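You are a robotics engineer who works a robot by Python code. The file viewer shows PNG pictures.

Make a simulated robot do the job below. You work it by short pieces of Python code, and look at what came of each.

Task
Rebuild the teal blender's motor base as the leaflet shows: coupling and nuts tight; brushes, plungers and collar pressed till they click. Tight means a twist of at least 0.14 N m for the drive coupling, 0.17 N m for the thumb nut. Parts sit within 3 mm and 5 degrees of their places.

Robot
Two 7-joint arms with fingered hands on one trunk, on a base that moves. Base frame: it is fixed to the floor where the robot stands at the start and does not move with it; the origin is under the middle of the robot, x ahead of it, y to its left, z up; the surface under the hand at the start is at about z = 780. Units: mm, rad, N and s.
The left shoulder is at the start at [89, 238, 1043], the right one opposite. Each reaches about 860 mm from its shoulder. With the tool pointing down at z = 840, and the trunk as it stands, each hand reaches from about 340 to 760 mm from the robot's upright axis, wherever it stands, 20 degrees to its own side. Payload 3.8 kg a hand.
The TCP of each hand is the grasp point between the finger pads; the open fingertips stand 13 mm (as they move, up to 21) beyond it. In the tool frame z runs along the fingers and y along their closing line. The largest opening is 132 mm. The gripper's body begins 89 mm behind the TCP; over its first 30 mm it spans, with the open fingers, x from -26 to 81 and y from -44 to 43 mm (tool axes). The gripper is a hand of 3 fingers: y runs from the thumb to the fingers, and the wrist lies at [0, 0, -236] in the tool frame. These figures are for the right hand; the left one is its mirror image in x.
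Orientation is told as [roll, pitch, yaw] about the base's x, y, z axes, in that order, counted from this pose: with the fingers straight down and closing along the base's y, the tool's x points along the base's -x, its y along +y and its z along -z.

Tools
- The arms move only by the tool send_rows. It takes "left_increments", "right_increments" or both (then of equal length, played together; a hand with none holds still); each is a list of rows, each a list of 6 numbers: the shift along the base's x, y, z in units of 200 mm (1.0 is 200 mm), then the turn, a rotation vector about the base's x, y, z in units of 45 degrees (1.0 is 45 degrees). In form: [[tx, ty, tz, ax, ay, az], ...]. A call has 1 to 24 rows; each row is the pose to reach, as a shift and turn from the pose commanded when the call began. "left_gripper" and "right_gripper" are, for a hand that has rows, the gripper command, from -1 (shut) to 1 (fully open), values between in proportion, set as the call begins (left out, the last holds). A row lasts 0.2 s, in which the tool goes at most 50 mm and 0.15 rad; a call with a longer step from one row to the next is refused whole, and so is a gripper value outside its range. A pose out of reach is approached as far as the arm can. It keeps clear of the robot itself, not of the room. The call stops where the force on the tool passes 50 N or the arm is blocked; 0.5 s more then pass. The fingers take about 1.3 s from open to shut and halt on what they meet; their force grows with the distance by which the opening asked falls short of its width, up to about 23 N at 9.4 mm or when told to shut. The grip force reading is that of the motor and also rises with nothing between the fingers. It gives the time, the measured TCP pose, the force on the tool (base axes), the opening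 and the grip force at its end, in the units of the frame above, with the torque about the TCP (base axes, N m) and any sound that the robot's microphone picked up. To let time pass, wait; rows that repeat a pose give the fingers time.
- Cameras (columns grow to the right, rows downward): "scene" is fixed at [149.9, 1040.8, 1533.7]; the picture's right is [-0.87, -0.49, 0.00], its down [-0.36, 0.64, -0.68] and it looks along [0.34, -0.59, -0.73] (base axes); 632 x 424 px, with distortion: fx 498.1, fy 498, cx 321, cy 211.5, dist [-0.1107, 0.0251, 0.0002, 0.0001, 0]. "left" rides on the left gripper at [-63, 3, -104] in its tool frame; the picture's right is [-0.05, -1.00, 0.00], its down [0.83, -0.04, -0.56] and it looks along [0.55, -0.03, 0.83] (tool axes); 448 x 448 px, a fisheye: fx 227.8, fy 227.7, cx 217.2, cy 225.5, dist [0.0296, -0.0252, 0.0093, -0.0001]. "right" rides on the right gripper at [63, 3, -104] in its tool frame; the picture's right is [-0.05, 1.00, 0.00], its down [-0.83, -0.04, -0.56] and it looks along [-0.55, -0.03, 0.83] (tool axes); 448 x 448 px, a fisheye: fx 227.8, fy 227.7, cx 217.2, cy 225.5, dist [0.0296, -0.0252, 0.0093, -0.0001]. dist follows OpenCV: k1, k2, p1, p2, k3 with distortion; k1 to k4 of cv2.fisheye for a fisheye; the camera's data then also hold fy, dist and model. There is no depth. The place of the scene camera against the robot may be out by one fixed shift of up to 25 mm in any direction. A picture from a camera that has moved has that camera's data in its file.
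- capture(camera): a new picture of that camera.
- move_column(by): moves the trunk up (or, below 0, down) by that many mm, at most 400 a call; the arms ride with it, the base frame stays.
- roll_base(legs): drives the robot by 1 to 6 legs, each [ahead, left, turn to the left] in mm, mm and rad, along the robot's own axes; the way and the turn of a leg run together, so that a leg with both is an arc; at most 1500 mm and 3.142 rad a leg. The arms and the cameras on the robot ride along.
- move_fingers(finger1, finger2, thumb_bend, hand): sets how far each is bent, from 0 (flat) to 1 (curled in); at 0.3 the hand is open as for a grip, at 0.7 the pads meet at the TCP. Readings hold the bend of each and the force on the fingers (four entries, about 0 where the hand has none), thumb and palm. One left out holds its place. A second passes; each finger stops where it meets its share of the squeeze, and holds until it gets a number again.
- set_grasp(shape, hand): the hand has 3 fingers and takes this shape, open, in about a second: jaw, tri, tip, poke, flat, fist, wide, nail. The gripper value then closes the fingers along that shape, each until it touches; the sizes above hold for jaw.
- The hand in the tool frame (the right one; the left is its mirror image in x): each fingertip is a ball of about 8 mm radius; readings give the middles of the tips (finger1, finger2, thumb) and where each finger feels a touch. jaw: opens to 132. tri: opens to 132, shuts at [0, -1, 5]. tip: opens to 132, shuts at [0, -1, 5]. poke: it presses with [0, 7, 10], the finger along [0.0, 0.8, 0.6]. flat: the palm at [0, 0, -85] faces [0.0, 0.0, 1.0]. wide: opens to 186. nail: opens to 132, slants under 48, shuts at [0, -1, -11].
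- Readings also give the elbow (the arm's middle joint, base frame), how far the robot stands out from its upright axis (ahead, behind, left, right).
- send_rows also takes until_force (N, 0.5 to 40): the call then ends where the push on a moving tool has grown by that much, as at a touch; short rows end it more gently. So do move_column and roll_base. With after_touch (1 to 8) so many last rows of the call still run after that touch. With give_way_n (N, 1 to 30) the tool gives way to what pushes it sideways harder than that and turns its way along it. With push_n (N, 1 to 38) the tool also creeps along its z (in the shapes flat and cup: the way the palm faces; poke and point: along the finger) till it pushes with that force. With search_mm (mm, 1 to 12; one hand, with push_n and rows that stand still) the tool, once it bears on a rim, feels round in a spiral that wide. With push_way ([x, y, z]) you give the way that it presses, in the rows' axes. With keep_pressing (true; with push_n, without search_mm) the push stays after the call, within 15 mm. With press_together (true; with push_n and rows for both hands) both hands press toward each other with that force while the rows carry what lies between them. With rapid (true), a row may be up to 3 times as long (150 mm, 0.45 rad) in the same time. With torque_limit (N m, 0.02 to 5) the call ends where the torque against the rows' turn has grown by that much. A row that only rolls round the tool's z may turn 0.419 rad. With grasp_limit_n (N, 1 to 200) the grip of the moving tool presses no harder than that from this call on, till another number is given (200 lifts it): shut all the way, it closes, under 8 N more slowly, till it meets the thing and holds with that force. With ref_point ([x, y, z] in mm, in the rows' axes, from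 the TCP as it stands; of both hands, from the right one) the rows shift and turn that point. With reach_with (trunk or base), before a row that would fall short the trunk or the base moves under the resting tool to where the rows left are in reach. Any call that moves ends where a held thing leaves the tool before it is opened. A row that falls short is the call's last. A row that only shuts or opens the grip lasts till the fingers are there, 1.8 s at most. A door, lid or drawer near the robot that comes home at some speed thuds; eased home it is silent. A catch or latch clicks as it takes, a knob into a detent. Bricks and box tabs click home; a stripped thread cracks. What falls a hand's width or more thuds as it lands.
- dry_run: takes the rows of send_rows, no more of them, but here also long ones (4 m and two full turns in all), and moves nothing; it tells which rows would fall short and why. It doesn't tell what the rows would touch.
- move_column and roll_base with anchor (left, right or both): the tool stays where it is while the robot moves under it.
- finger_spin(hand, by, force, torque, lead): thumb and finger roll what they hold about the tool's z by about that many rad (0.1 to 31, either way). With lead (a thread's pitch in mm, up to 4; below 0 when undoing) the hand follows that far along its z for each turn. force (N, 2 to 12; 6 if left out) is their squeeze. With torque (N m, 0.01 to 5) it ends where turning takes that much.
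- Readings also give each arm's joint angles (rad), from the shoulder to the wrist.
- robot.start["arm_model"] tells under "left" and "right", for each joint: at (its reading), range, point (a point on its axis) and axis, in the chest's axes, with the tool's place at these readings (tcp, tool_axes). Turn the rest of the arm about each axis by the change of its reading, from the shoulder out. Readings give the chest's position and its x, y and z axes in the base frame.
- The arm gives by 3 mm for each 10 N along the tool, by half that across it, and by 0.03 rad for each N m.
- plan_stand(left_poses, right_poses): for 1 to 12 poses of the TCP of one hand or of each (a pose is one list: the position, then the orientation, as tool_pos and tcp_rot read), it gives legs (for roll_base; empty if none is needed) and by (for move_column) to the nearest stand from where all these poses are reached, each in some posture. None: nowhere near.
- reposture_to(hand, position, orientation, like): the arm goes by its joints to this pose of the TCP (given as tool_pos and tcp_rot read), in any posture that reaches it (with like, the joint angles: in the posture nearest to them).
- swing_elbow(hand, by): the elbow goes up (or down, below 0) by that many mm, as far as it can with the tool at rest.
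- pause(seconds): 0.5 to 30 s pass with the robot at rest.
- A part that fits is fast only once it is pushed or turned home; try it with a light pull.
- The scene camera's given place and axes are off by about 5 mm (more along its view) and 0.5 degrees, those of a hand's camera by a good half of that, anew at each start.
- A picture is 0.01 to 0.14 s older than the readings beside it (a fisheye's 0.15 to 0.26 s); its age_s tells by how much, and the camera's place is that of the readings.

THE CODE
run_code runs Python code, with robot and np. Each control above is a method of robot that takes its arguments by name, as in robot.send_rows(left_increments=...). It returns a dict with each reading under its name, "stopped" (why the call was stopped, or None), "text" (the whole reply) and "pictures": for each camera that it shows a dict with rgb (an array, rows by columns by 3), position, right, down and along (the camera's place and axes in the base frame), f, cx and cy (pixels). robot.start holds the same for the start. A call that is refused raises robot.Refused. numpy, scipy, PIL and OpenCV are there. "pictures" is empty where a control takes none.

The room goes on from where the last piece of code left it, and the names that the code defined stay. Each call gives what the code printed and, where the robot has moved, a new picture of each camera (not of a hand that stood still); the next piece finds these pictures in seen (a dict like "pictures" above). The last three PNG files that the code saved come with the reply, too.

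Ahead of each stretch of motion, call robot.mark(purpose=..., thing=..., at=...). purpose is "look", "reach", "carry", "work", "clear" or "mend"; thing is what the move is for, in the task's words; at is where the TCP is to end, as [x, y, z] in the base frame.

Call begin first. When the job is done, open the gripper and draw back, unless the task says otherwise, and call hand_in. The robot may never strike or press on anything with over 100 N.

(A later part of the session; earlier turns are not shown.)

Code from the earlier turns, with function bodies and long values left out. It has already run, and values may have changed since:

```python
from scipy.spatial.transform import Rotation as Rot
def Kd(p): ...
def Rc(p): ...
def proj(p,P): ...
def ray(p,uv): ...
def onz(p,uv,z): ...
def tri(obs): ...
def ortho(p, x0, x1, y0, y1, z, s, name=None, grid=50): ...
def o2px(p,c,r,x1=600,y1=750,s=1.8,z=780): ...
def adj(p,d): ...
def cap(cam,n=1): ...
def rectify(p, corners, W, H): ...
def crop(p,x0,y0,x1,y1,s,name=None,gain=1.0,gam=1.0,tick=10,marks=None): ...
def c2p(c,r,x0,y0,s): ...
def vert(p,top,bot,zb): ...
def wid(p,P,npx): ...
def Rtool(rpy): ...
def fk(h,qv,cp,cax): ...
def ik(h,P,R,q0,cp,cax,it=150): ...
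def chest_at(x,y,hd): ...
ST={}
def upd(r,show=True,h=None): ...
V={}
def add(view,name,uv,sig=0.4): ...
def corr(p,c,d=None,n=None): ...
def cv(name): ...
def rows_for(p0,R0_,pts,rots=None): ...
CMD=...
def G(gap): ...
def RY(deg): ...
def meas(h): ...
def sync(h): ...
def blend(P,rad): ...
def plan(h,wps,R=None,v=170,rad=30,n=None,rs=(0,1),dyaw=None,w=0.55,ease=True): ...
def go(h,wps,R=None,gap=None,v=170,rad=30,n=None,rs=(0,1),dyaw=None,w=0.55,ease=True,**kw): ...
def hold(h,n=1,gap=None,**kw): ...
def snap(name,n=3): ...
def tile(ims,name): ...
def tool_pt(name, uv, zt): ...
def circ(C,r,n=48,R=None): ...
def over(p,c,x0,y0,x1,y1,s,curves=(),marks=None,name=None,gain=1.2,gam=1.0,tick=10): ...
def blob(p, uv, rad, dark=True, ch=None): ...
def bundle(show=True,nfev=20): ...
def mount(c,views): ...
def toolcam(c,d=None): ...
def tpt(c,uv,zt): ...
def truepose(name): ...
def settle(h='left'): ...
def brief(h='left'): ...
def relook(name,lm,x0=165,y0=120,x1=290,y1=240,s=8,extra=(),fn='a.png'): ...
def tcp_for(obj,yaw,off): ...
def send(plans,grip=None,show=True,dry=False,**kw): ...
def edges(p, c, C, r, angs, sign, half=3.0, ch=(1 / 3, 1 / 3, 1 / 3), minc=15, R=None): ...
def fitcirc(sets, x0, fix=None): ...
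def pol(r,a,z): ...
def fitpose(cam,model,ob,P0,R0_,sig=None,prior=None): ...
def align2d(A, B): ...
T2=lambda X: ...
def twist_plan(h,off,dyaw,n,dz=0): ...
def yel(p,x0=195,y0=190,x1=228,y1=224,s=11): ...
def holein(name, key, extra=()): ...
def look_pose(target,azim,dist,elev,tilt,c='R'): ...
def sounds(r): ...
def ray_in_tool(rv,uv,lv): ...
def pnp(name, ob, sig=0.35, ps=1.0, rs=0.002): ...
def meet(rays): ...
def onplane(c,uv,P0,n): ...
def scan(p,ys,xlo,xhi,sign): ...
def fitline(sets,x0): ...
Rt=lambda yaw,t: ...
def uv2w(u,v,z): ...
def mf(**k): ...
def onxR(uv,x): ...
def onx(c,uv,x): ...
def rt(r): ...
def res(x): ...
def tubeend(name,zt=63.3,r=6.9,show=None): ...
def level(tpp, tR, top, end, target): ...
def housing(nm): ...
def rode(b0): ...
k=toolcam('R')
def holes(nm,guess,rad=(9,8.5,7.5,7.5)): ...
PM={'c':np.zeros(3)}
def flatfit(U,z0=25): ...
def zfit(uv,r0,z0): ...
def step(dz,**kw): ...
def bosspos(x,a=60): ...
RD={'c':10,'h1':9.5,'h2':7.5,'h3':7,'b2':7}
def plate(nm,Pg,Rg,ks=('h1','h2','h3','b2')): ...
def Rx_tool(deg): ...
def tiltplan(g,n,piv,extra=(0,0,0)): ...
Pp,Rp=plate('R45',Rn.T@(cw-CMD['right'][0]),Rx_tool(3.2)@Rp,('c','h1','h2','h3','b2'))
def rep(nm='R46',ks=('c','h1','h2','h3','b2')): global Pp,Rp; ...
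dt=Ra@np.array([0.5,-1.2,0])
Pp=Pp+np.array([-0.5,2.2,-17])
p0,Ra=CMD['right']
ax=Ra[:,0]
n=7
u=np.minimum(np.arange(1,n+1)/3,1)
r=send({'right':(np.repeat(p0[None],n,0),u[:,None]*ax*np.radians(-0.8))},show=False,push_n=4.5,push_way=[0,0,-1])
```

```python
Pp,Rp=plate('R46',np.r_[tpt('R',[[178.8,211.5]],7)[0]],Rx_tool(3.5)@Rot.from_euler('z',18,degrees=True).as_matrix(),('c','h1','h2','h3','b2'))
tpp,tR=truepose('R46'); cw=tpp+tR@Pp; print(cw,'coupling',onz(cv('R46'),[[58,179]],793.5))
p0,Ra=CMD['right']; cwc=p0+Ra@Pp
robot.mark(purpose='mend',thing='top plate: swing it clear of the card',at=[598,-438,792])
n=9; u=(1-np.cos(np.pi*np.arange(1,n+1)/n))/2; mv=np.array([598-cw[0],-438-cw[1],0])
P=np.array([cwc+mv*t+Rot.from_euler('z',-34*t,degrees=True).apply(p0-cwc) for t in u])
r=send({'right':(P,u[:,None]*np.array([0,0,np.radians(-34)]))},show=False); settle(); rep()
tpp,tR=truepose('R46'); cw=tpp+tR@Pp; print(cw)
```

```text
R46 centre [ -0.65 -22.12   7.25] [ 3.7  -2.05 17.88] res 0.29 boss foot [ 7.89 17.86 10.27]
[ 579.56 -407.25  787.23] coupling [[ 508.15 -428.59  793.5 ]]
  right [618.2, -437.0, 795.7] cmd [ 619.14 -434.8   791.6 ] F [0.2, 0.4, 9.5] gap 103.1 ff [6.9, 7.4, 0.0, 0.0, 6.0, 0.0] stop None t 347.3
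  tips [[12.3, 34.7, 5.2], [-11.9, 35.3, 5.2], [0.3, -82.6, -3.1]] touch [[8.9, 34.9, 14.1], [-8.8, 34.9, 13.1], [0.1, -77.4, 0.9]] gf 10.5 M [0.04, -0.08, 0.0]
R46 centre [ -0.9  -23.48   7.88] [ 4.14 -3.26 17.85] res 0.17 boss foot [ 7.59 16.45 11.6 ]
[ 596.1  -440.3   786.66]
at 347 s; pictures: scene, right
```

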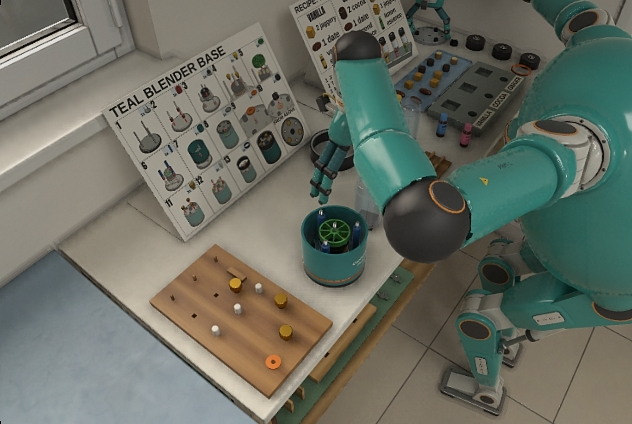

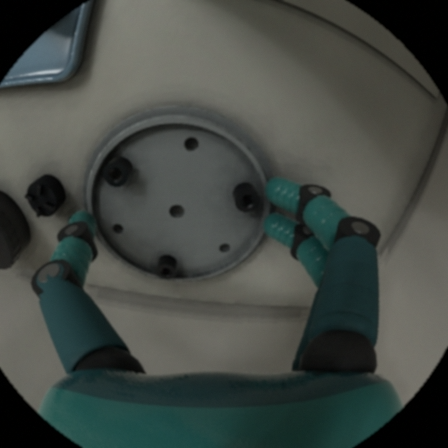

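```python
mf(thumb_bend=0.17)
p0,Ra=CMD['right']; cwc=p0+Ra@Pp; bd=Ra@(Rp@np.array([0.5,0.866,0])); ang=np.degrees(np.arctan2(bd[1],bd[0])); print(cwc,ang)
BY=ang-90; dirb=np.array([np.cos(np.radians(ang)),np.sin(np.radians(ang)),0]); Rg=RY(BY)@Rx_tool(6)
tq=cwc[:2]+46*dirb[:2]-(Rg@np.array([0,0,5]))[:2]
robot.mark(purpose='mend',thing='top plate: lever its near edge up onto the coupling',at=[*tq,798])
go('right',[p0+[0,0,30]],n=4,show=False); brief('right')
go('right',[[*tq,p0[2]+32],[*tq,p0[2]+26]],R=Rg,gap=27,n=9,rad=3,grasp_limit_n=18,show=False); brief('right')
settle(); snap('R47',4); print(ST['right_fingertips'],ST['right_shape'],V['R47']['tp'])
Rn=CMD['right'][1]; Pp,Rp=plate('R47',Rn.T@(cwc-CMD['right'][0])+[0,0,-3],Rx_tool(-6)@Rot.from_euler('z',30,degrees=True).as_matrix(),('c','h1','h2','b2'))
Pm=np.array([PM[kk] for kk in PM])@Rp.T+Pp
over(V['R47'],k,0,90,300,300,4,marks=Pm,name='a.png',gain=1.8);
```

```text
{'thumb_bend': 0.17} [[11.8, 30.0, 3.9], [-12.0, 33.9, 5.4], [0.5, -99.4, -11.3]] [0.57, 0.54, 0.29] [1.3, 1.7, 0.0, 0.0, 0.0, 0.0] None
[ 596.45 -438.89  782.51] 19.945375740988492
  right [617.5, -436.5, 795.5] cmd [ 619.14 -434.8   795.5 ] F [-0.5, 1.0, 0.4] gap 120.1 ff [0.0, 0.0, 0.0, 0.0, 0.5, 0.0] stop stopped in row 3 (right hand): the held thing left the tool; the commanded pose is now the measured one t 349.5
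  right [638.9, -425.6, 818.2] cmd [ 640.18 -423.02  817.6 ] F [0.3, 0.1, -0.1] gap 29.9 ff [0.0, 0.0, 0.0, 0.0, 0.0, 0.1] stop None t 351.9
[[11.5, 21.0, 5.4], [-12.0, 21.5, 5.4], [0.4, -22.6, 4.0]] tip [ 638.9 -425.6  818.2]
R47 centre [  6.68 -32.04  20.61] [-2.37  5.61 26.89] res 4.67 boss foot [ 8.71  8.75 17.14]
at 352 s; pictures: scene, right, a.png
```

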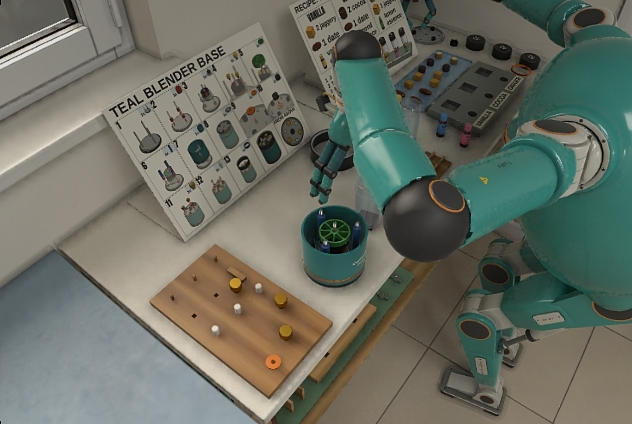

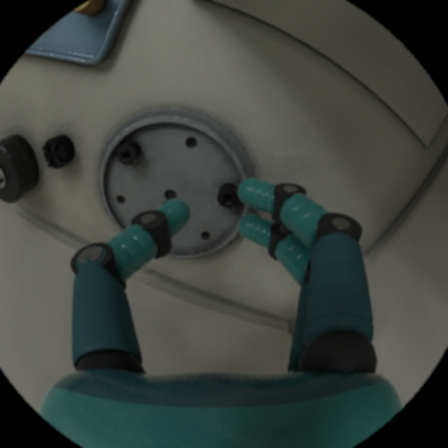

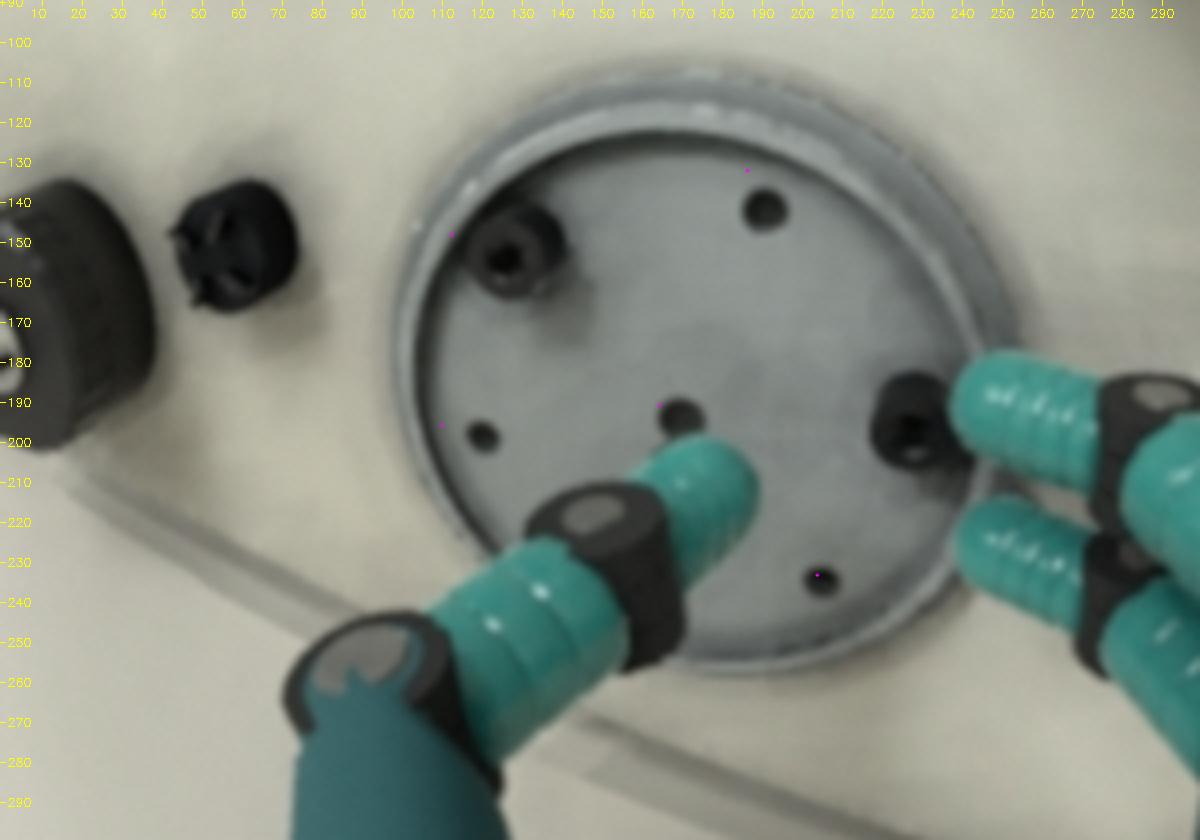

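```python
PM['b1']=np.array([20.5,35.5,-10.3]); RD['b1']=6
U={'h1':(190.5,141.7),'h2':(120.2,198.5),'h3':(204.6,234.7),'b2':(126,153.8),'b1':(227.2,197)}
U={kk:blob(V['R47'],u,RD[kk])[0] for kk,u in U.items()}
Pp,Rp,f=fitpose(k,PM,U,np.array([0,-32,32.]),Rx_tool(-6)@Rot.from_euler('z',30,degrees=True).as_matrix(),prior=[20,20,20,.01,.01,.2])
print(Pp,Rot.from_matrix(Rx_tool(6)@Rp).as_euler('xyz',degrees=True),(f[:-6]*0.4).round(2))
tpp,tR=truepose('R47'); cw=tpp+tR@Pp; bd=tR@(Rp@np.array([0.5,0.866,0])); print(cw,np.degrees(np.arctan2(bd[1],bd[0])),'coupling',onz(cv('R47'),[[54.5,154]],793.5))
```

```text
[ -2.77 -32.26  34.74] [ 0.37 -0.61 26.85] [-0.01 -0.08  0.25 -0.15  0.15 -0.27 -0.28 -0.01 -0.05  0.42]
[ 606.25 -439.53  787.34] 22.979083697210264 coupling [[ 508.82 -430.25  793.5 ]]
at 352 s; pictures: none, as the robot has not moved
```

```python
p0,Ra=CMD['right']; cwc=p0+Ra@Pp; bd=Ra@(Rp@np.array([0.5,0.866,0])); ang=np.degrees(np.arctan2(bd[1],bd[0]))
BY=ang-90; dirb=np.array([np.cos(np.radians(ang)),np.sin(np.radians(ang)),0]); Rg=RY(BY)@Rx_tool(6)
tq=cwc[:2]+46*dirb[:2]-(Rg@np.array([0,0,5]))[:2]; print(tq,ang)
go('right',[[*tq,815],[*tq,795]],R=Rg,dry=True)
go('right',[[*tq,815],[tq[0]-20,tq[1]+3,800]],R=RY(BY)@Rx_tool(17.5),dry=True)
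qv=np.array(ST['right_joint angles'])
for P_,R_ in [(np.r_[tq,795],Rg),(np.r_[tq+[-20,3],800],RY(BY)@Rx_tool(17.5))]:
    qv,e1,e2,pts,mg=ik('right',P_,R_,qv,np.array(ST['chest position']),ST['chest axes'],it=15); print(qv.round(2),pts[3].round(),round(e1,2))
```

```text
[ 650.35 -419.56] 23.097050023543517
every row is in reach
right fingertips at the last pose, as now bent (base frame): [[663.0, -403.0, 788.0], [673.0, -425.0, 788.0], [628.0, -431.0, 794.0]]
right hand would fall short: row 2, 3 (row 2: the arm is stretched; short by 9.0 mm and 0.087 rad; the last pose is in reach with the trunk moved by -50.0 mm; with reach_with the robot looks for a place from which the rows are in reach)
right fingertips at the last pose, as now bent (base frame): [[642.0, -400.0, 789.0], [651.0, -423.0, 789.0], [608.0, -428.0, 803.0]]
[ 1.76  1.02 -1.05  0.22  1.37 -1.61 -0.81] [ 412. -265. 1043.] 0.03
[ 1.82  0.93 -1.14  0.12  1.27 -1.73 -0.83] [ 426. -238. 1044.] 10.24
at 352 s; pictures: scene
```

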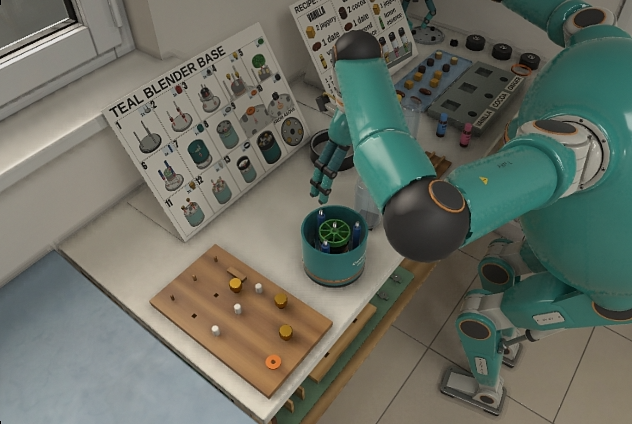

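```python
def rep(nm='R48',ks=('h1','h2','h3','b2')):
    global Pp,Rp
    brief('right'); print('  tips',ST['right_fingertips'],'touch',ST.get('right_touch'),'gf',ST['right_grip_force'],'M',ST['right_moment']); snap(nm,3); Pp,Rp=plate(nm,Pp,Rp,ks)
    t_,R_=meas('right'); nrm=R_@Rp@[0,0,-1]; print('  plate world',(t_+R_@Pp).round(1),'tilt',np.degrees(np.arccos(nrm[2])).round(1),'toward',np.degrees(np.arctan2(nrm[1],nrm[0])).round())
def expect():
    global Pp,Rp
    Pp=CMD['right'][1].T@(cwc-CMD['right'][0]); Rp=CMD['right'][1].T@Rw
Rw=Ra@Rp
go('right',[[*tq,816],[*tq,811]],R=Rg,n=5,rad=2,show=False); settle(); expect(); rep()
over(V['R48'],k,0,90,300,300,4,marks=np.array([PM[kk] for kk in PM])@Rp.T+Pp,name='a.png',gain=1.8);
```

```text
right [649.1, -421.4, 811.5] cmd [ 650.35 -419.56  811.  ] F [-0.5, 0.2, -0.5] gap 26.2 ff [0.1, 0.1, 0.1, 0.1, 0.1, 0.1] stop None t 354.5
  tips [[12.9, 21.9, 6.3], [-12.0, 21.5, 5.4], [0.4, -22.6, 4.0]] touch [None, None, [0.0, -87.0, 0.4]] gf 0.0 M [0.0, -0.02, 0.01]
R48 centre [ -0.15 -43.88  29.59] [-5.09  1.84 30.03] res 0.13 boss foot [-0.2  -3.07 25.79]
  plate world [ 606.3 -439.6  786.2] tilt 0.6 toward 101.0
at 354 s; pictures: scene, right, a.png
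```

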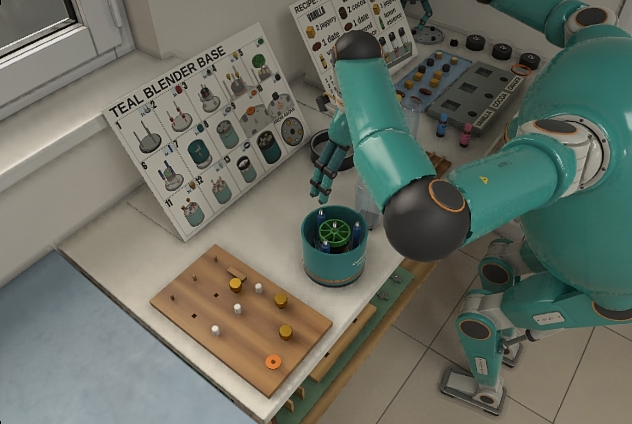

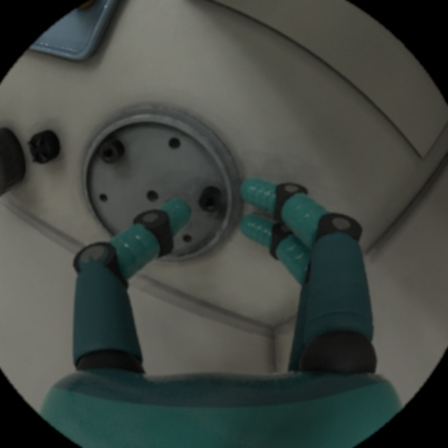

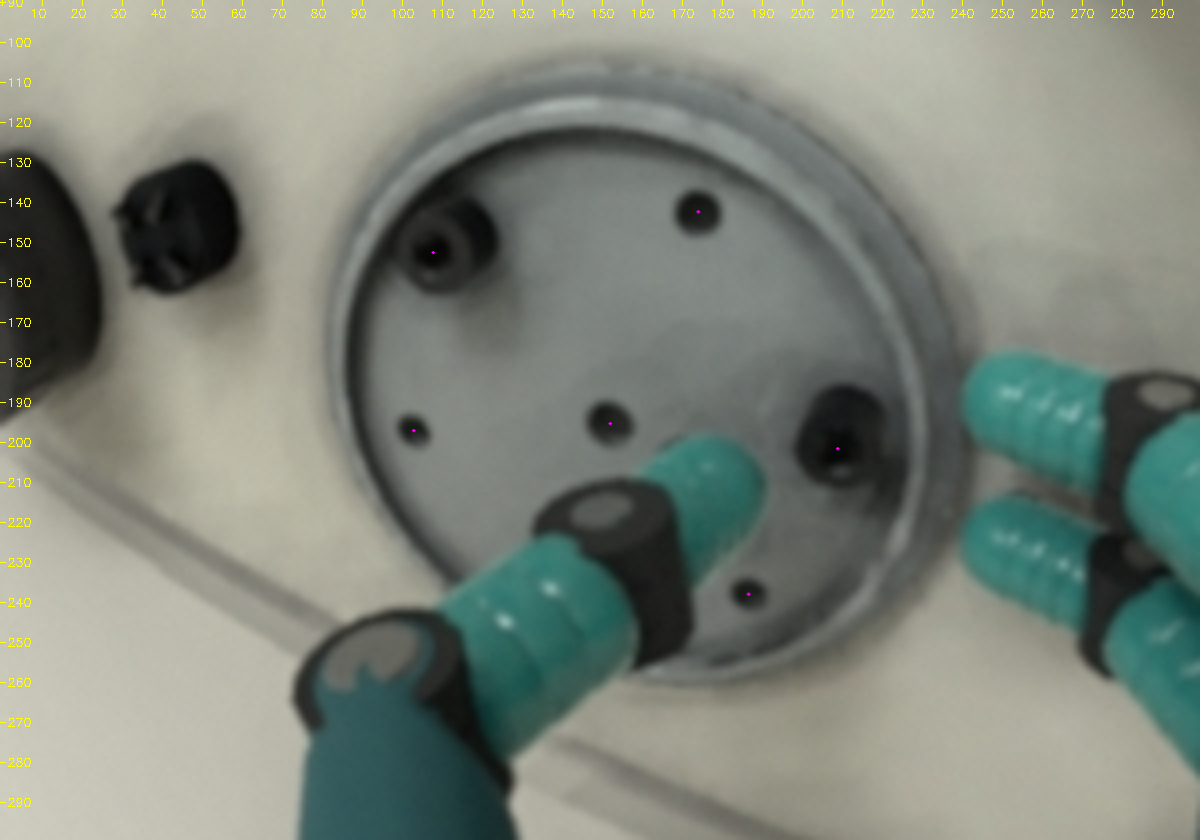

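```python
p0,Ra=CMD['right']; cwc=p0+Ra@Pp; Rw=Ra@Rp
go('right',[p0+[0,0,-21]],v=22,until_force=2,show=False); expect(); rep()
r=hold('right',6,gap=18,push_n=6,push_way=[0,0,-1],show=False); print(r.get('right_mean force')); rep()
```

```text
right [649.5, -420.1, 797.0] cmd [ 650.35 -419.56  797.  ] F [-0.5, 0.6, 0.7] gap 26.2 ff [0.0, 0.0, 0.0, 0.0, 0.5, 0.0] stop stopped in row 7 (right hand): the force on the tool changed by as much as was asked; the commanded pose now lies on the row's line, as far along as the tool got t 356.3
  tips [[12.9, 21.9, 6.3], [-12.0, 21.5, 5.4], [0.4, -22.6, 4.0]] touch [None, None, [-3.8, -24.5, 15.6]] gf 0.1 M [0.0, 0.0, 0.04]
R48 centre [ -1.12 -45.51  15.26] [-5.18  2.05 30.05] res 0.14 boss foot [-1.19 -4.7  11.32]
  plate world [ 606.9 -439.4  786.2] tilt 0.4 toward 106.0
[-0.41, 0.56, 5.73]
  right [649.6, -420.9, 796.5] cmd [ 650.35 -419.56  796.5 ] F [-1.3, 0.1, 5.5] gap 21.6 ff [4.1, 5.4, 0.0, 0.0, 9.1, 0.0] stop None t 358.2
  tips [[11.6, 16.2, 3.6], [-12.0, 16.3, 3.5], [0.6, -17.5, 3.2]] touch [[8.3, 15.1, 13.2], [-7.9, 14.6, 12.1], [0.9, -12.5, 4.5]] gf 9.8 M [0.04, -0.08, 0.01]
R48 centre [  0.17 -46.38  16.74] [-2.32 -0.   31.97] res 0.99 boss foot [-1.23 -5.43 15.31]
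  plate world [ 605.6 -439.2  784. ] tilt 3.4 toward 38.0
at 358 s; pictures: scene, right
```

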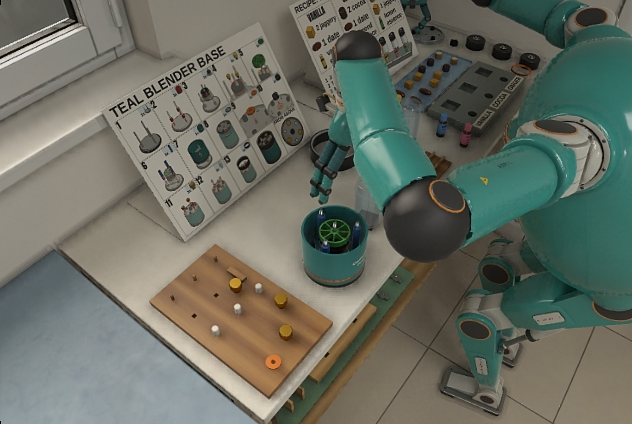

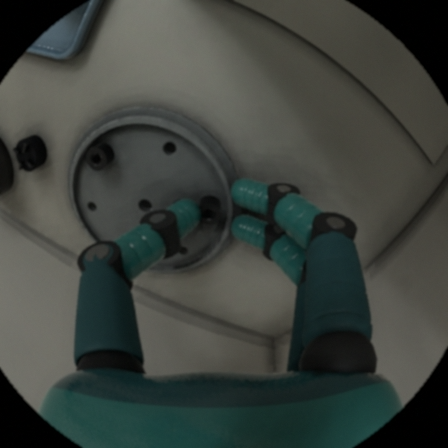

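```python
Pp,Rp=plate('R48',np.array([-1.1,-45.5,15]),Rx_tool(-6)@Rot.from_euler('z',30,degrees=True).as_matrix(),('c','h1','h2','b2'))
p0,Ra=CMD['right']; cwc=p0+Ra@Pp; t_,R_=meas('right'); cw=t_+R_@Pp; print(cw)
n=8; u=(1-np.cos(np.pi*np.arange(1,n+1)/n))/2; mv=np.array([587-cw[0],-424-cw[1],0])
P=np.array([cwc+mv*t+Rot.from_euler('z',10*t,degrees=True).apply(p0-cwc) for t in u])
r=send({'right':(P,u[:,None]*np.array([0,0,np.radians(10)]))},show=False,push_n=6,push_way=[0,0,-1]); settle(); print(ST['right_mean force']); rep('R49',('c','h1','h2','b2'))
print('coupling',proj(cv('R49'),[508.6,-430.5,793.5]))
over(V['R49'],k,0,90,300,300,4,marks=np.array([PM[kk] for kk in PM])@Rp.T+Pp,name='a.png',gain=1.8);
```

```text
R48 centre [  0.98 -44.77  14.38] [-3.08  1.2  31.29] res 0.09 boss foot [ 0.05 -3.86 12.05]
[ 606.92 -437.8   786.25]
[1.45, -0.79, 5.37]
  right [627.2, -400.4, 797.5] cmd [ 626.8  -398.59  797.5 ] F [1.6, -0.9, 6.2] gap 22.0 ff [5.4, 7.0, 0.0, 0.1, 7.7, 0.1] stop None t 360.7
  tips [[11.9, 16.9, 4.5], [-12.0, 16.3, 3.5], [-0.5, -17.1, 2.7]] touch [[8.2, 15.2, 11.8], [-9.0, 13.2, 12.3], [0.6, -11.3, 3.7]] gf 10.4 M [0.03, -0.13, 0.0]
R49 centre [  1.33 -44.52  14.57] [-1.79  1.51 31.9 ] res 0.13 boss foot [-0.04 -3.59 12.92]
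  plate world [ 588.1 -424.   787.1] tilt 3.0 toward 28.0
coupling [[ 42.59 161.74]]
at 361 s; pictures: scene, right, a.png
```

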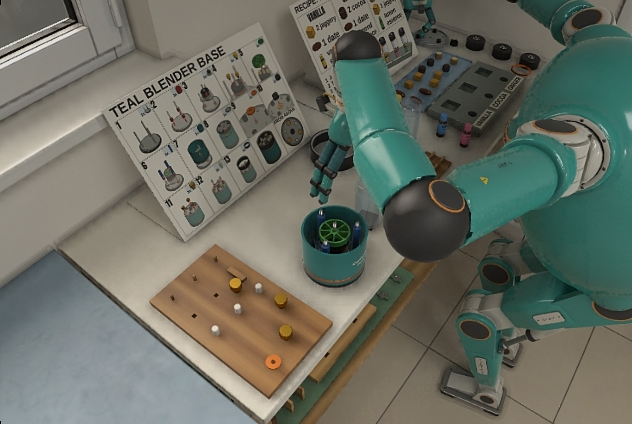

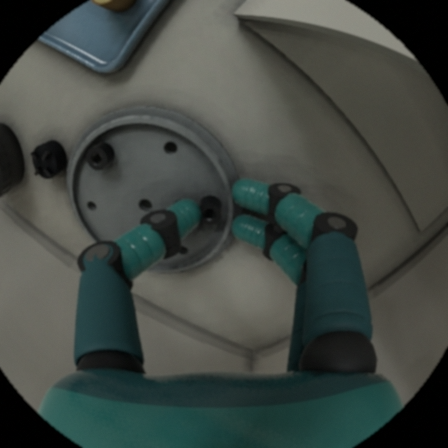

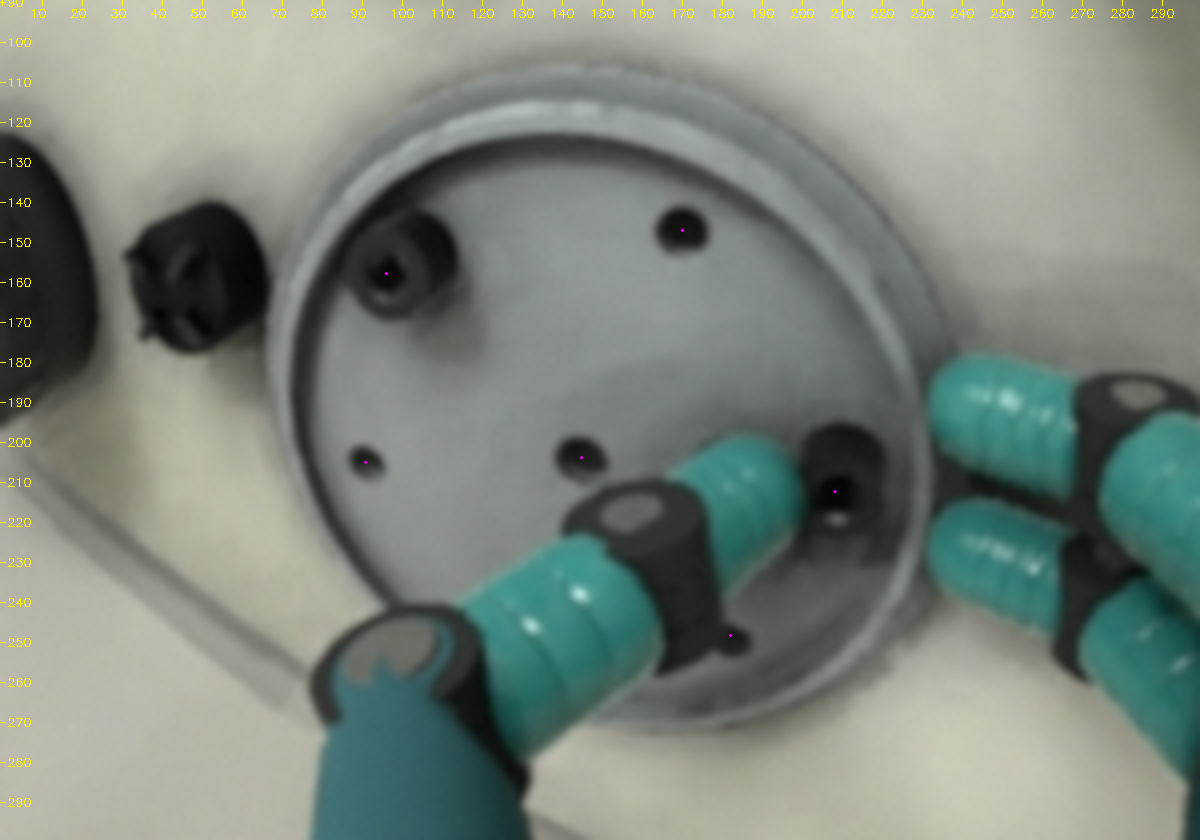

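```python
def lean(g,n,**kw):
    p0,Ra=CMD['right']; piv=p0+Ra@np.array([0,15,13]); ax=Ra[:,0]; u=np.r_[np.arange(1,n+1)/n,1,1]
    P=np.array([piv+Rot.from_rotvec(ax*np.radians(g*t)).apply(p0-piv) for t in u])
    return send({'right':(P,u[:,None]*ax*np.radians(g))},show=False,**kw)
r=lean(5,5,grip={'right':G(13)},push_n=7,push_way=[0,0,-1]); print(r.get('right_mean force')); rep('R49',('c','h1','h2','b2'))
crop(cap('scene',4),405,15,470,60,14,name='b.png',gain=1.5,tick=5);
```

```text
[0.56, -0.91, 7.8]
  right [627.7, -398.6, 797.6] cmd [ 627.9  -397.88  797.6 ] F [0.2, -0.7, 7.9] gap 21.3 ff [9.5, 8.5, 0.0, 0.1, 18.2, 0.0] stop None t 362.2
  tips [[11.9, 16.9, 4.5], [-12.0, 16.3, 3.5], [-0.5, -17.1, 2.7]] touch [[7.8, 15.0, 12.3], [-7.5, 14.2, 11.6], [-0.3, -12.5, 5.8]] gf 17.7 M [0.1, -0.14, -0.01]
R49 centre [  1.4  -44.76  14.7 ] [-1.87  0.68 32.03] res 0.13 boss foot [-0.05 -3.81 13.3 ]
  plate world [ 587.8 -422.8  791. ] tilt 8.2 toward 34.0
at 362 s; pictures: scene, right, b.png
```

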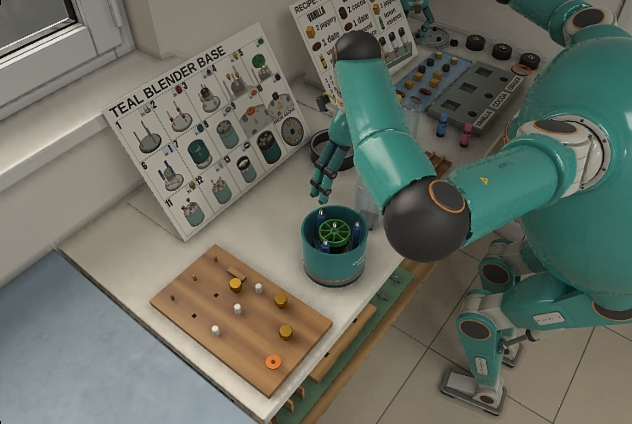

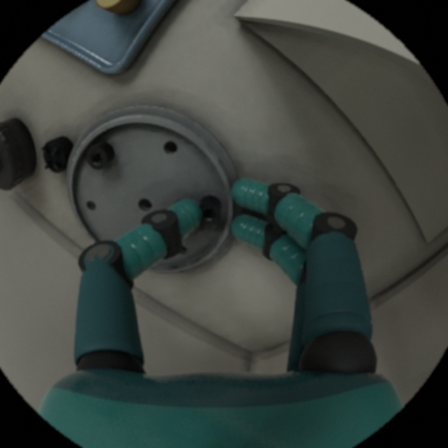

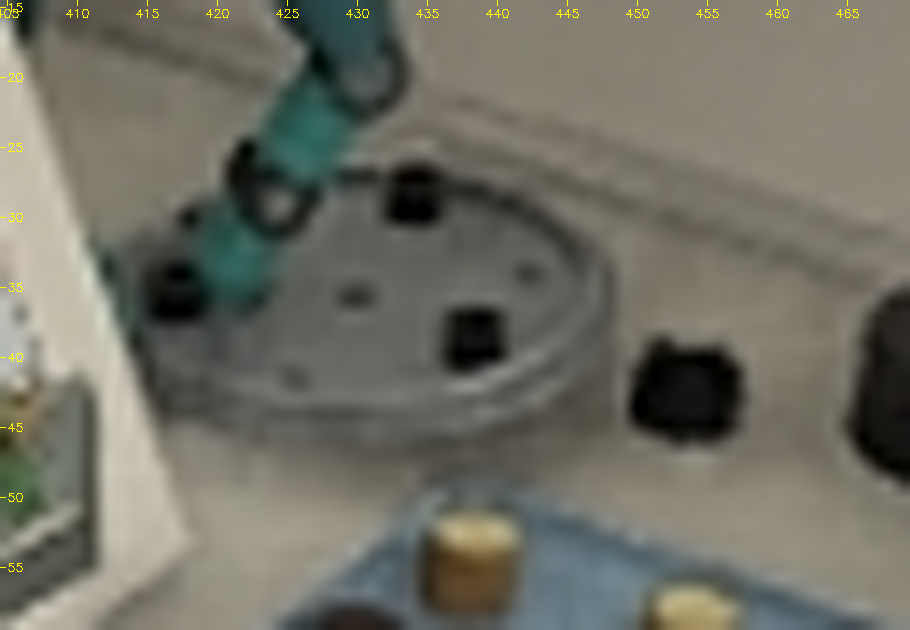

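```python
r=lean(5,5,push_n=6,push_way=[0,0,-1]); print(r.get('right_mean force')); rep('R49',('c','h1','h2','b2'))
t_,R_=meas('right'); cw=t_+R_@Pp; Rw=R_@Rp
rim=circ([0,0,4.6],59.3,72)@Rw.T+cw; i=np.argmin(rim[:,2]); print('lowest',rim[i].round(1),'highest',rim[np.argmax(rim[:,2])].round(1))
snap('S11',6); cs=cv('S11')
over(V['S11'],cs,405,15,470,60,14,[rim,circ([0,0,-4.5],53,72)@Rw.T+cw,circ([508.6,-430.5,781],12,24)],marks=np.array([PM[kk] for kk in PM])@Rw.T+cw,name='b.png',gain=1.5,tick=5);
print(ST['right_joint angles'])
```

```text
[0.76, -0.07, 6.2]
  right [629.3, -398.8, 799.3] cmd [ 629.08 -397.11  799.3 ] F [0.6, -0.9, 6.8] gap 21.3 ff [9.2, 8.1, 0.0, 0.1, 17.3, 0.1] stop None t 364.0
  tips [[11.9, 16.9, 4.5], [-12.0, 16.3, 3.5], [-0.5, -17.1, 2.7]] touch [[8.0, 14.7, 12.8], [-8.6, 14.0, 12.1], [-0.2, -12.5, 5.0]] gf 18.3 M [0.05, -0.09, -0.02]
R49 centre [  1.31 -44.89  14.68] [-0.71  0.04 32.1 ] res 0.06 boss foot [-0.19 -3.93 14.23]
  plate world [ 588.9 -423.2  796.8] tilt 14.5 toward 33.0
lowest [ 637.3 -394.5  777.6] highest [ 538.6 -453.1  807.2]
[1.709, 1.117, -1.124, 0.583, 1.375, -1.726, -0.731]
at 364 s; pictures: scene, right, b.png
```

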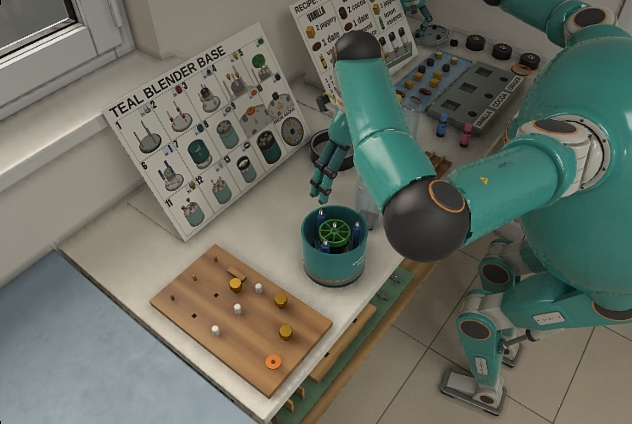

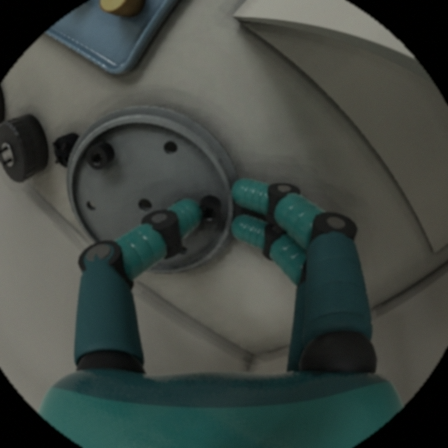

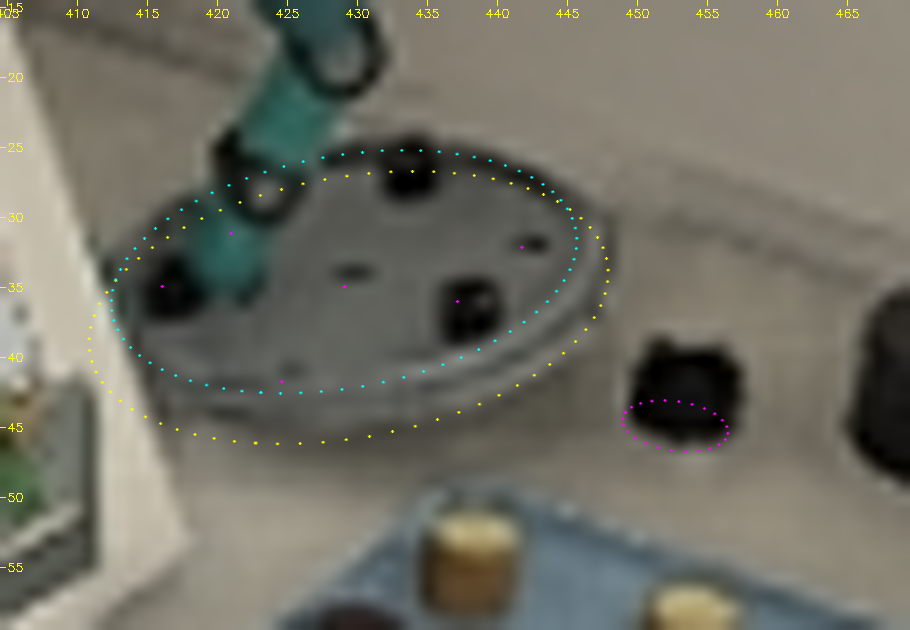

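```python
p0,Ra=CMD['right']; cwc=p0+Ra@Pp
n=9; u=(1-np.cos(np.pi*np.arange(1,n+1)/n))/2; mv=np.array([556-cw[0],-432-cw[1],0])
P=np.array([cwc+mv*t+Rot.from_euler('z',-18*t,degrees=True).apply(p0-cwc) for t in u])
r=send({'right':(P,u[:,None]*np.array([0,0,np.radians(-18)]))},show=False,push_n=5,push_way=[0,0,-1]); settle(); print(ST['right_mean force']); rep('R49',('c','h1','h2','b2'))
snap('S11',4); t_,R_=meas('right'); cw=t_+R_@Pp; Rw=R_@Rp
over(V['S11'],cs,415,15,480,60,14,[circ([508.6,-430.5,781],12,24)],marks=np.array([PM[kk] for kk in PM])@Rw.T+cw,name='b.png',gain=1.5,tick=5);
print(ST['right_joint angles'],ST['right_elbow'])
```

```text
[1.35, 1.64, 5.87]
  right [601.4, -420.1, 799.8] cmd [ 601.82 -419.54  799.8 ] F [0.5, 1.9, 6.9] gap 21.1 ff [9.2, 8.0, 0.0, 0.1, 16.9, 0.0] stop None t 366.9
  tips [[11.9, 16.9, 4.5], [-12.0, 16.3, 3.5], [-0.5, -17.1, 2.7]] touch [[7.9, 15.3, 13.5], [-8.3, 14.9, 13.4], [1.5, -11.9, 5.2]] gf 18.8 M [0.03, -0.14, 0.02]
R49 centre [  1.19 -44.85  14.6 ] [-0.69 -0.09 32.09] res 0.13 boss foot [-0.3  -3.88 14.21]
  plate world [ 555.6 -431.   797.6] tilt 14.8 toward 15.0
[1.667, 1.166, -1.073, 0.553, 1.41, -1.768, -0.503] [381.5, -308.6, 1042.2]
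at 367 s; pictures: scene, right, b.png
```

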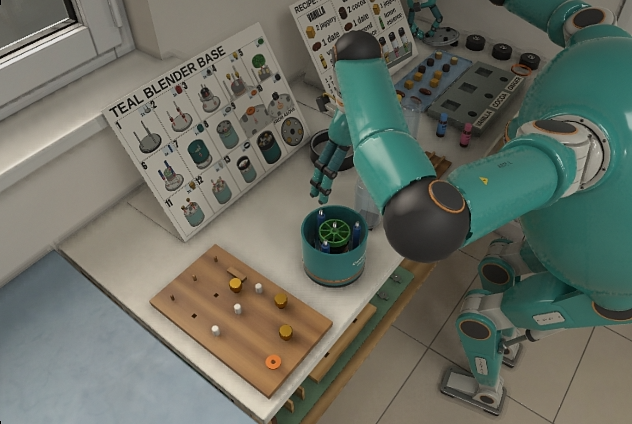

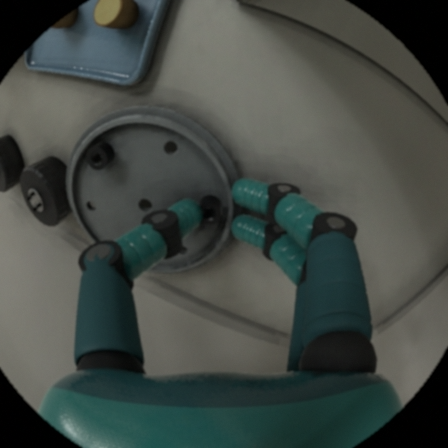

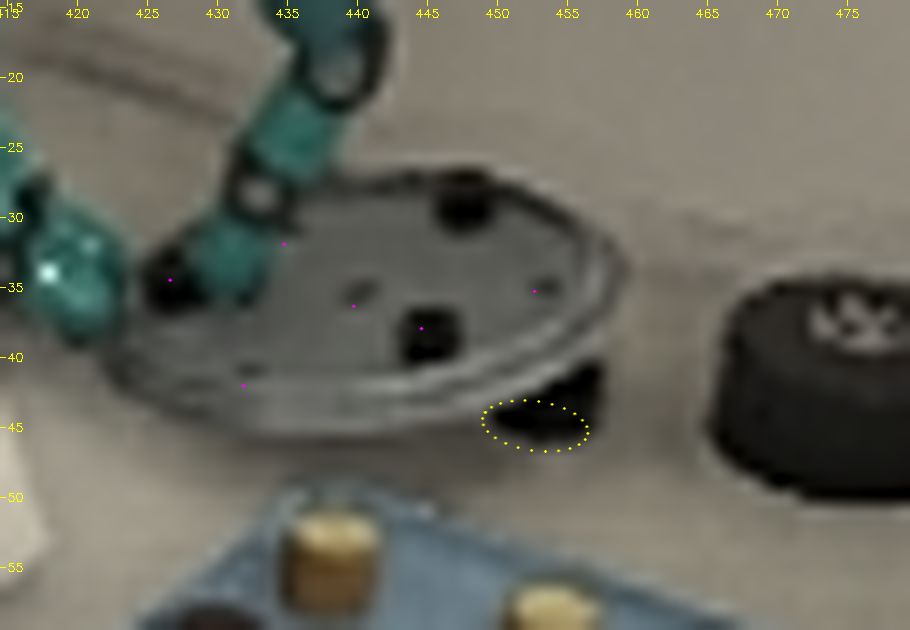

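```python
r=lean(-4.5,4,push_n=3,push_way=[0,0,-1]); print(r.get('right_mean force')); rep('R49',('c','h1','h2','b2'))
r=hold('right',3,gap=32,show=False); brief('right')
p0,Ra=CMD['right']
r=go('right',[p0+[2,0.5,30]],n=4,show=False); brief('right')
settle(); snap('R50',4); snap('S12',4)
crop(V['S12'],415,15,480,60,14,name='b.png',gain=1.5,tick=5);
crop(V['R50'],0,90,300,300,4,name='a.png',gain=1.8);
```

```text
[0.28, -0.88, 4.08]
  right [600.6, -421.4, 799.9] cmd [ 600.59 -419.87  799.9 ] F [-0.2, -0.5, 3.3] gap 21.0 ff [7.3, 6.7, 0.0, 0.1, 17.6, 0.0] stop None t 368.2
  tips [[12.1, 16.3, 5.3], [-12.5, 16.1, 4.8], [-0.5, -15.7, 3.4]] touch [[6.7, 16.2, 12.8], [-6.9, 14.6, 12.6], [0.6, -11.9, 5.7]] gf 17.6 M [0.0, 0.01, 0.0]
R49 centre [  1.51 -44.16  12.96] [ 0.4  -0.31 32.09] res 0.09 boss foot [ 0.02 -3.19 13.31]
  plate world [ 555.9 -431.8  795.8] tilt 11.7 toward 15.0
  right [600.7, -421.1, 799.7] cmd [ 600.59 -419.87  799.9 ] F [0.6, 0.6, 2.5] gap 30.9 ff [0.0, 0.0, 0.0, 0.0, 2.3, 0.1] stop None t 369.6
  right [602.0, -421.2, 828.2] cmd [ 602.59 -419.37  829.9 ] F [0.5, -0.1, 0.4] gap 32.3 ff [0.0, 0.0, 0.1, 0.0, 0.0, 0.1] stop None t 370.9
at 371 s; pictures: scene, right, b.png, a.png
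```

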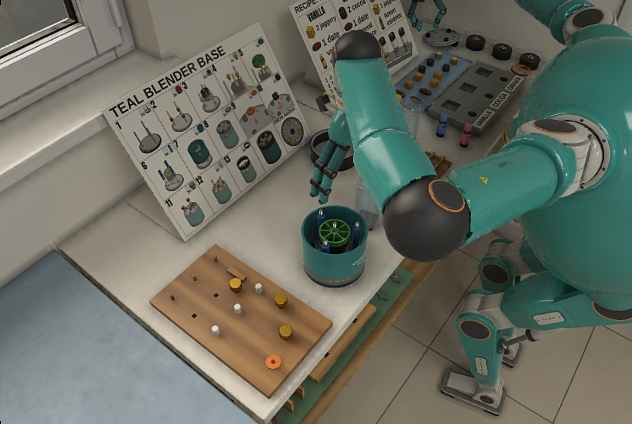

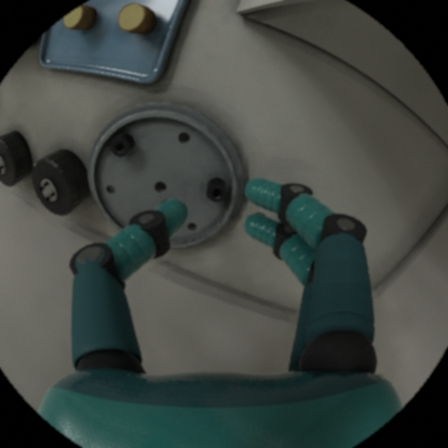

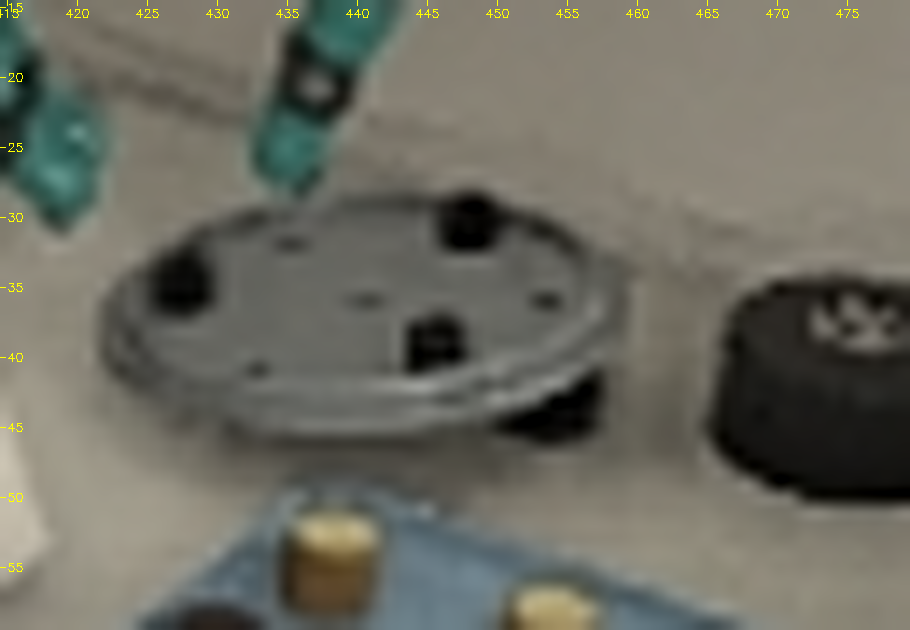

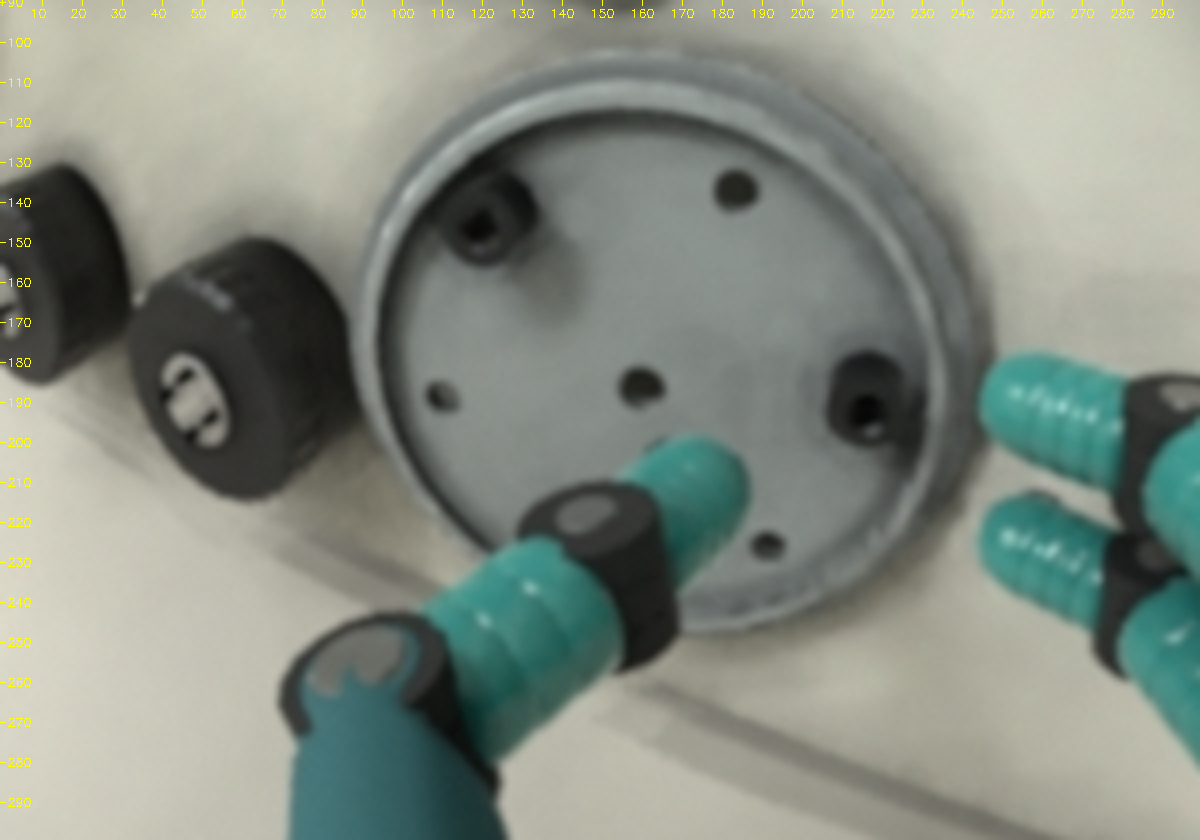

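```python
U={'c':(159.7,186),'h1':(183.2,137),'h2':(110,188.5),'h3':(191.2,225.6),'b2':(119.3,146),'b1':(216.2,191.3)}
U={kk:blob(V['R50'],u,RD[kk]*0.85)[0] for kk,u in U.items()}
Pp,Rp,f=fitpose(k,PM,U,np.array([0,-40,42.]),Rot.from_euler('z',32,degrees=True).as_matrix(),prior=[20,20,20,.2,.2,.2]); print((f[:-6]*0.4).round(2))
t_,R_=meas('right'); cw=t_+R_@Pp; Rw=R_@Rp; nrm=Rw@[0,0,-1]; print(cw,'tilt',np.degrees(np.arccos(nrm[2])),'toward',np.degrees(np.arctan2(nrm[1],nrm[0])))
hd=Rw@PM['h1']; print('h1 dir',np.degrees(np.arctan2(hd[1],hd[0])))
rim=circ([0,0,4.6],59.3,72)@Rw.T+cw; print('lowest',rim[np.argmin(rim[:,2])].round(1),'highest',rim[np.argmax(rim[:,2])].round(1))
c=cv('R50'); print('wall',onz(c,[[160,260],[200,279],[250,298]],781).round(),'tray',onz(c,[[140,84],[152,81],[160,72]],789).round(),'lid',onz(c,[[48.5,189.5]],815).round())
def graspR(fd):
    z=-nrm; y=np.array([np.cos(np.radians(fd)),np.sin(np.radians(fd)),0]); y=y-z*(y@z); y/=np.linalg.norm(y); return np.c_[np.cross(y,z),y,z]
for fd in (65,75,85):
    Rg=graspR(fd); tcp=cw-Rg@np.array([0,0,2.5])
    pts=np.array([[12,72,5],[-12,72,5],[0,-72,4]])@Rg.T+tcp; print(fd,tcp.round(1),pts.round(1).tolist(),'thumb outer',(tcp+Rg@[0,-84,-18]).round(),'camera',(tcp+Rg@[81,0,-104]).round())
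    qv,e1,e2,pp,mg=ik('right',tcp,Rg,np.array(ST['right_joint angles']),np.array(ST['chest position']),ST['chest axes'],it=15); print('  ',qv.round(2),pp[3].round())
```

```text
[ 0.02  0.27  0.07  0.08  0.04 -0.11 -0.01 -0.04 -0.11 -0.06 -0.01 -0.14]
[ 555.57 -432.05  795.73] tilt 10.567072298823932 toward 2.0299170759630685
h1 dir 73.14258112991538
lowest [ 612.9 -429.2  780.3] highest [ 496.5 -435.   802.1]
wall [[ 555. -522.  781.]
 [ 599. -531.  781.]
 [ 655. -539.  781.]] tray [[ 529. -362.  789.]
 [ 538. -359.  789.]
 [ 543. -352.  789.]] lid [[ 455. -450.  815.]]
65 [ 556.  -432.   798.2] [[573.8, -361.6, 789.3], [595.3, -371.6, 785.4], [525.9, -497.5, 800.2]] thumb outer [ 525. -508.  823.] camera [ 503. -398.  914.]
   [ 1.44  1.44 -0.97  0.99  1.59 -1.68 -1.24] [ 307. -373. 1050.]
75 [ 556.  -432.   798.2] [[561.7, -359.4, 791.6], [584.5, -365.5, 787.4], [537.3, -501.7, 798.1]] thumb outer [ 538. -513.  820.] camera [ 498. -411.  915.]
   [ 1.44  1.44 -0.97  0.99  1.59 -1.68 -1.41] [ 307. -373. 1051.]
85 [ 556.  -432.   798.2] [[549.3, -359.3, 793.9], [572.8, -361.4, 789.5], [549.3, -503.8, 795.8]] thumb outer [ 552. -516.  818.] camera [ 496. -424.  915.]
   [ 1.44  1.44 -0.97  0.99  1.59 -1.68 -1.58] [ 307. -373. 1051.]
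at 371 s; pictures: none, as the robot has not moved
```

```python
offc=CMD['right'][0]-V['R50']['tp']; print(offc); cwc=cw+offc*[1,1,1]
Rg=graspR(82); tcp=cwc-Rg@np.array([0,0.3,2.5]); hov=tcp-Rg@[0,0,19]
robot.mark(purpose='reach',thing='top plate',at=tcp.round(1).tolist())
go('right',[[hov[0]+3,hov[1]+2,834],hov],R=Rg,gap=123,rs=(0,0.85),rad=8,w=0.6,show=False); settle(); expect(); rep('R51',('c','h1','h2','h3','b2','b1')); print(ST['right_elbow'],ST['stands out'])
over(V['R51'],k,40,60,400,330,3,marks=np.array([PM[kk] for kk in PM])@Rp.T+Pp,name='a.png',gain=1.8,tick=20);
```

```text
[0.59 1.63 2.  ]
  right [558.4, -433.2, 817.4] cmd [ 560.06 -430.58  818.87] F [1.1, -0.1, 0.3] gap 119.7 ff [0.1, 0.1, 0.0, 0.0, 0.1, 0.0] stop None t 375.2
  tips [[12.5, 68.9, 4.9], [-11.9, 69.4, 5.9], [0.1, -69.8, 3.6]] touch [None, None, [1.6, -23.0, 12.5]] gf 0.1 M [0.01, 0.01, -0.03]
R51 centre [-0.44  0.31 21.74] [-2.19  1.38 98.42] res 0.33 boss foot [-38.53  15.36  19.89]
  plate world [ 554.8 -432.9  795.9] tilt 8.2 toward -5.0
[310.9, -371.1, 1056.6] [607.0, 280.0, 602.0, 650.0]
at 375 s; pictures: scene, right, a.png
```

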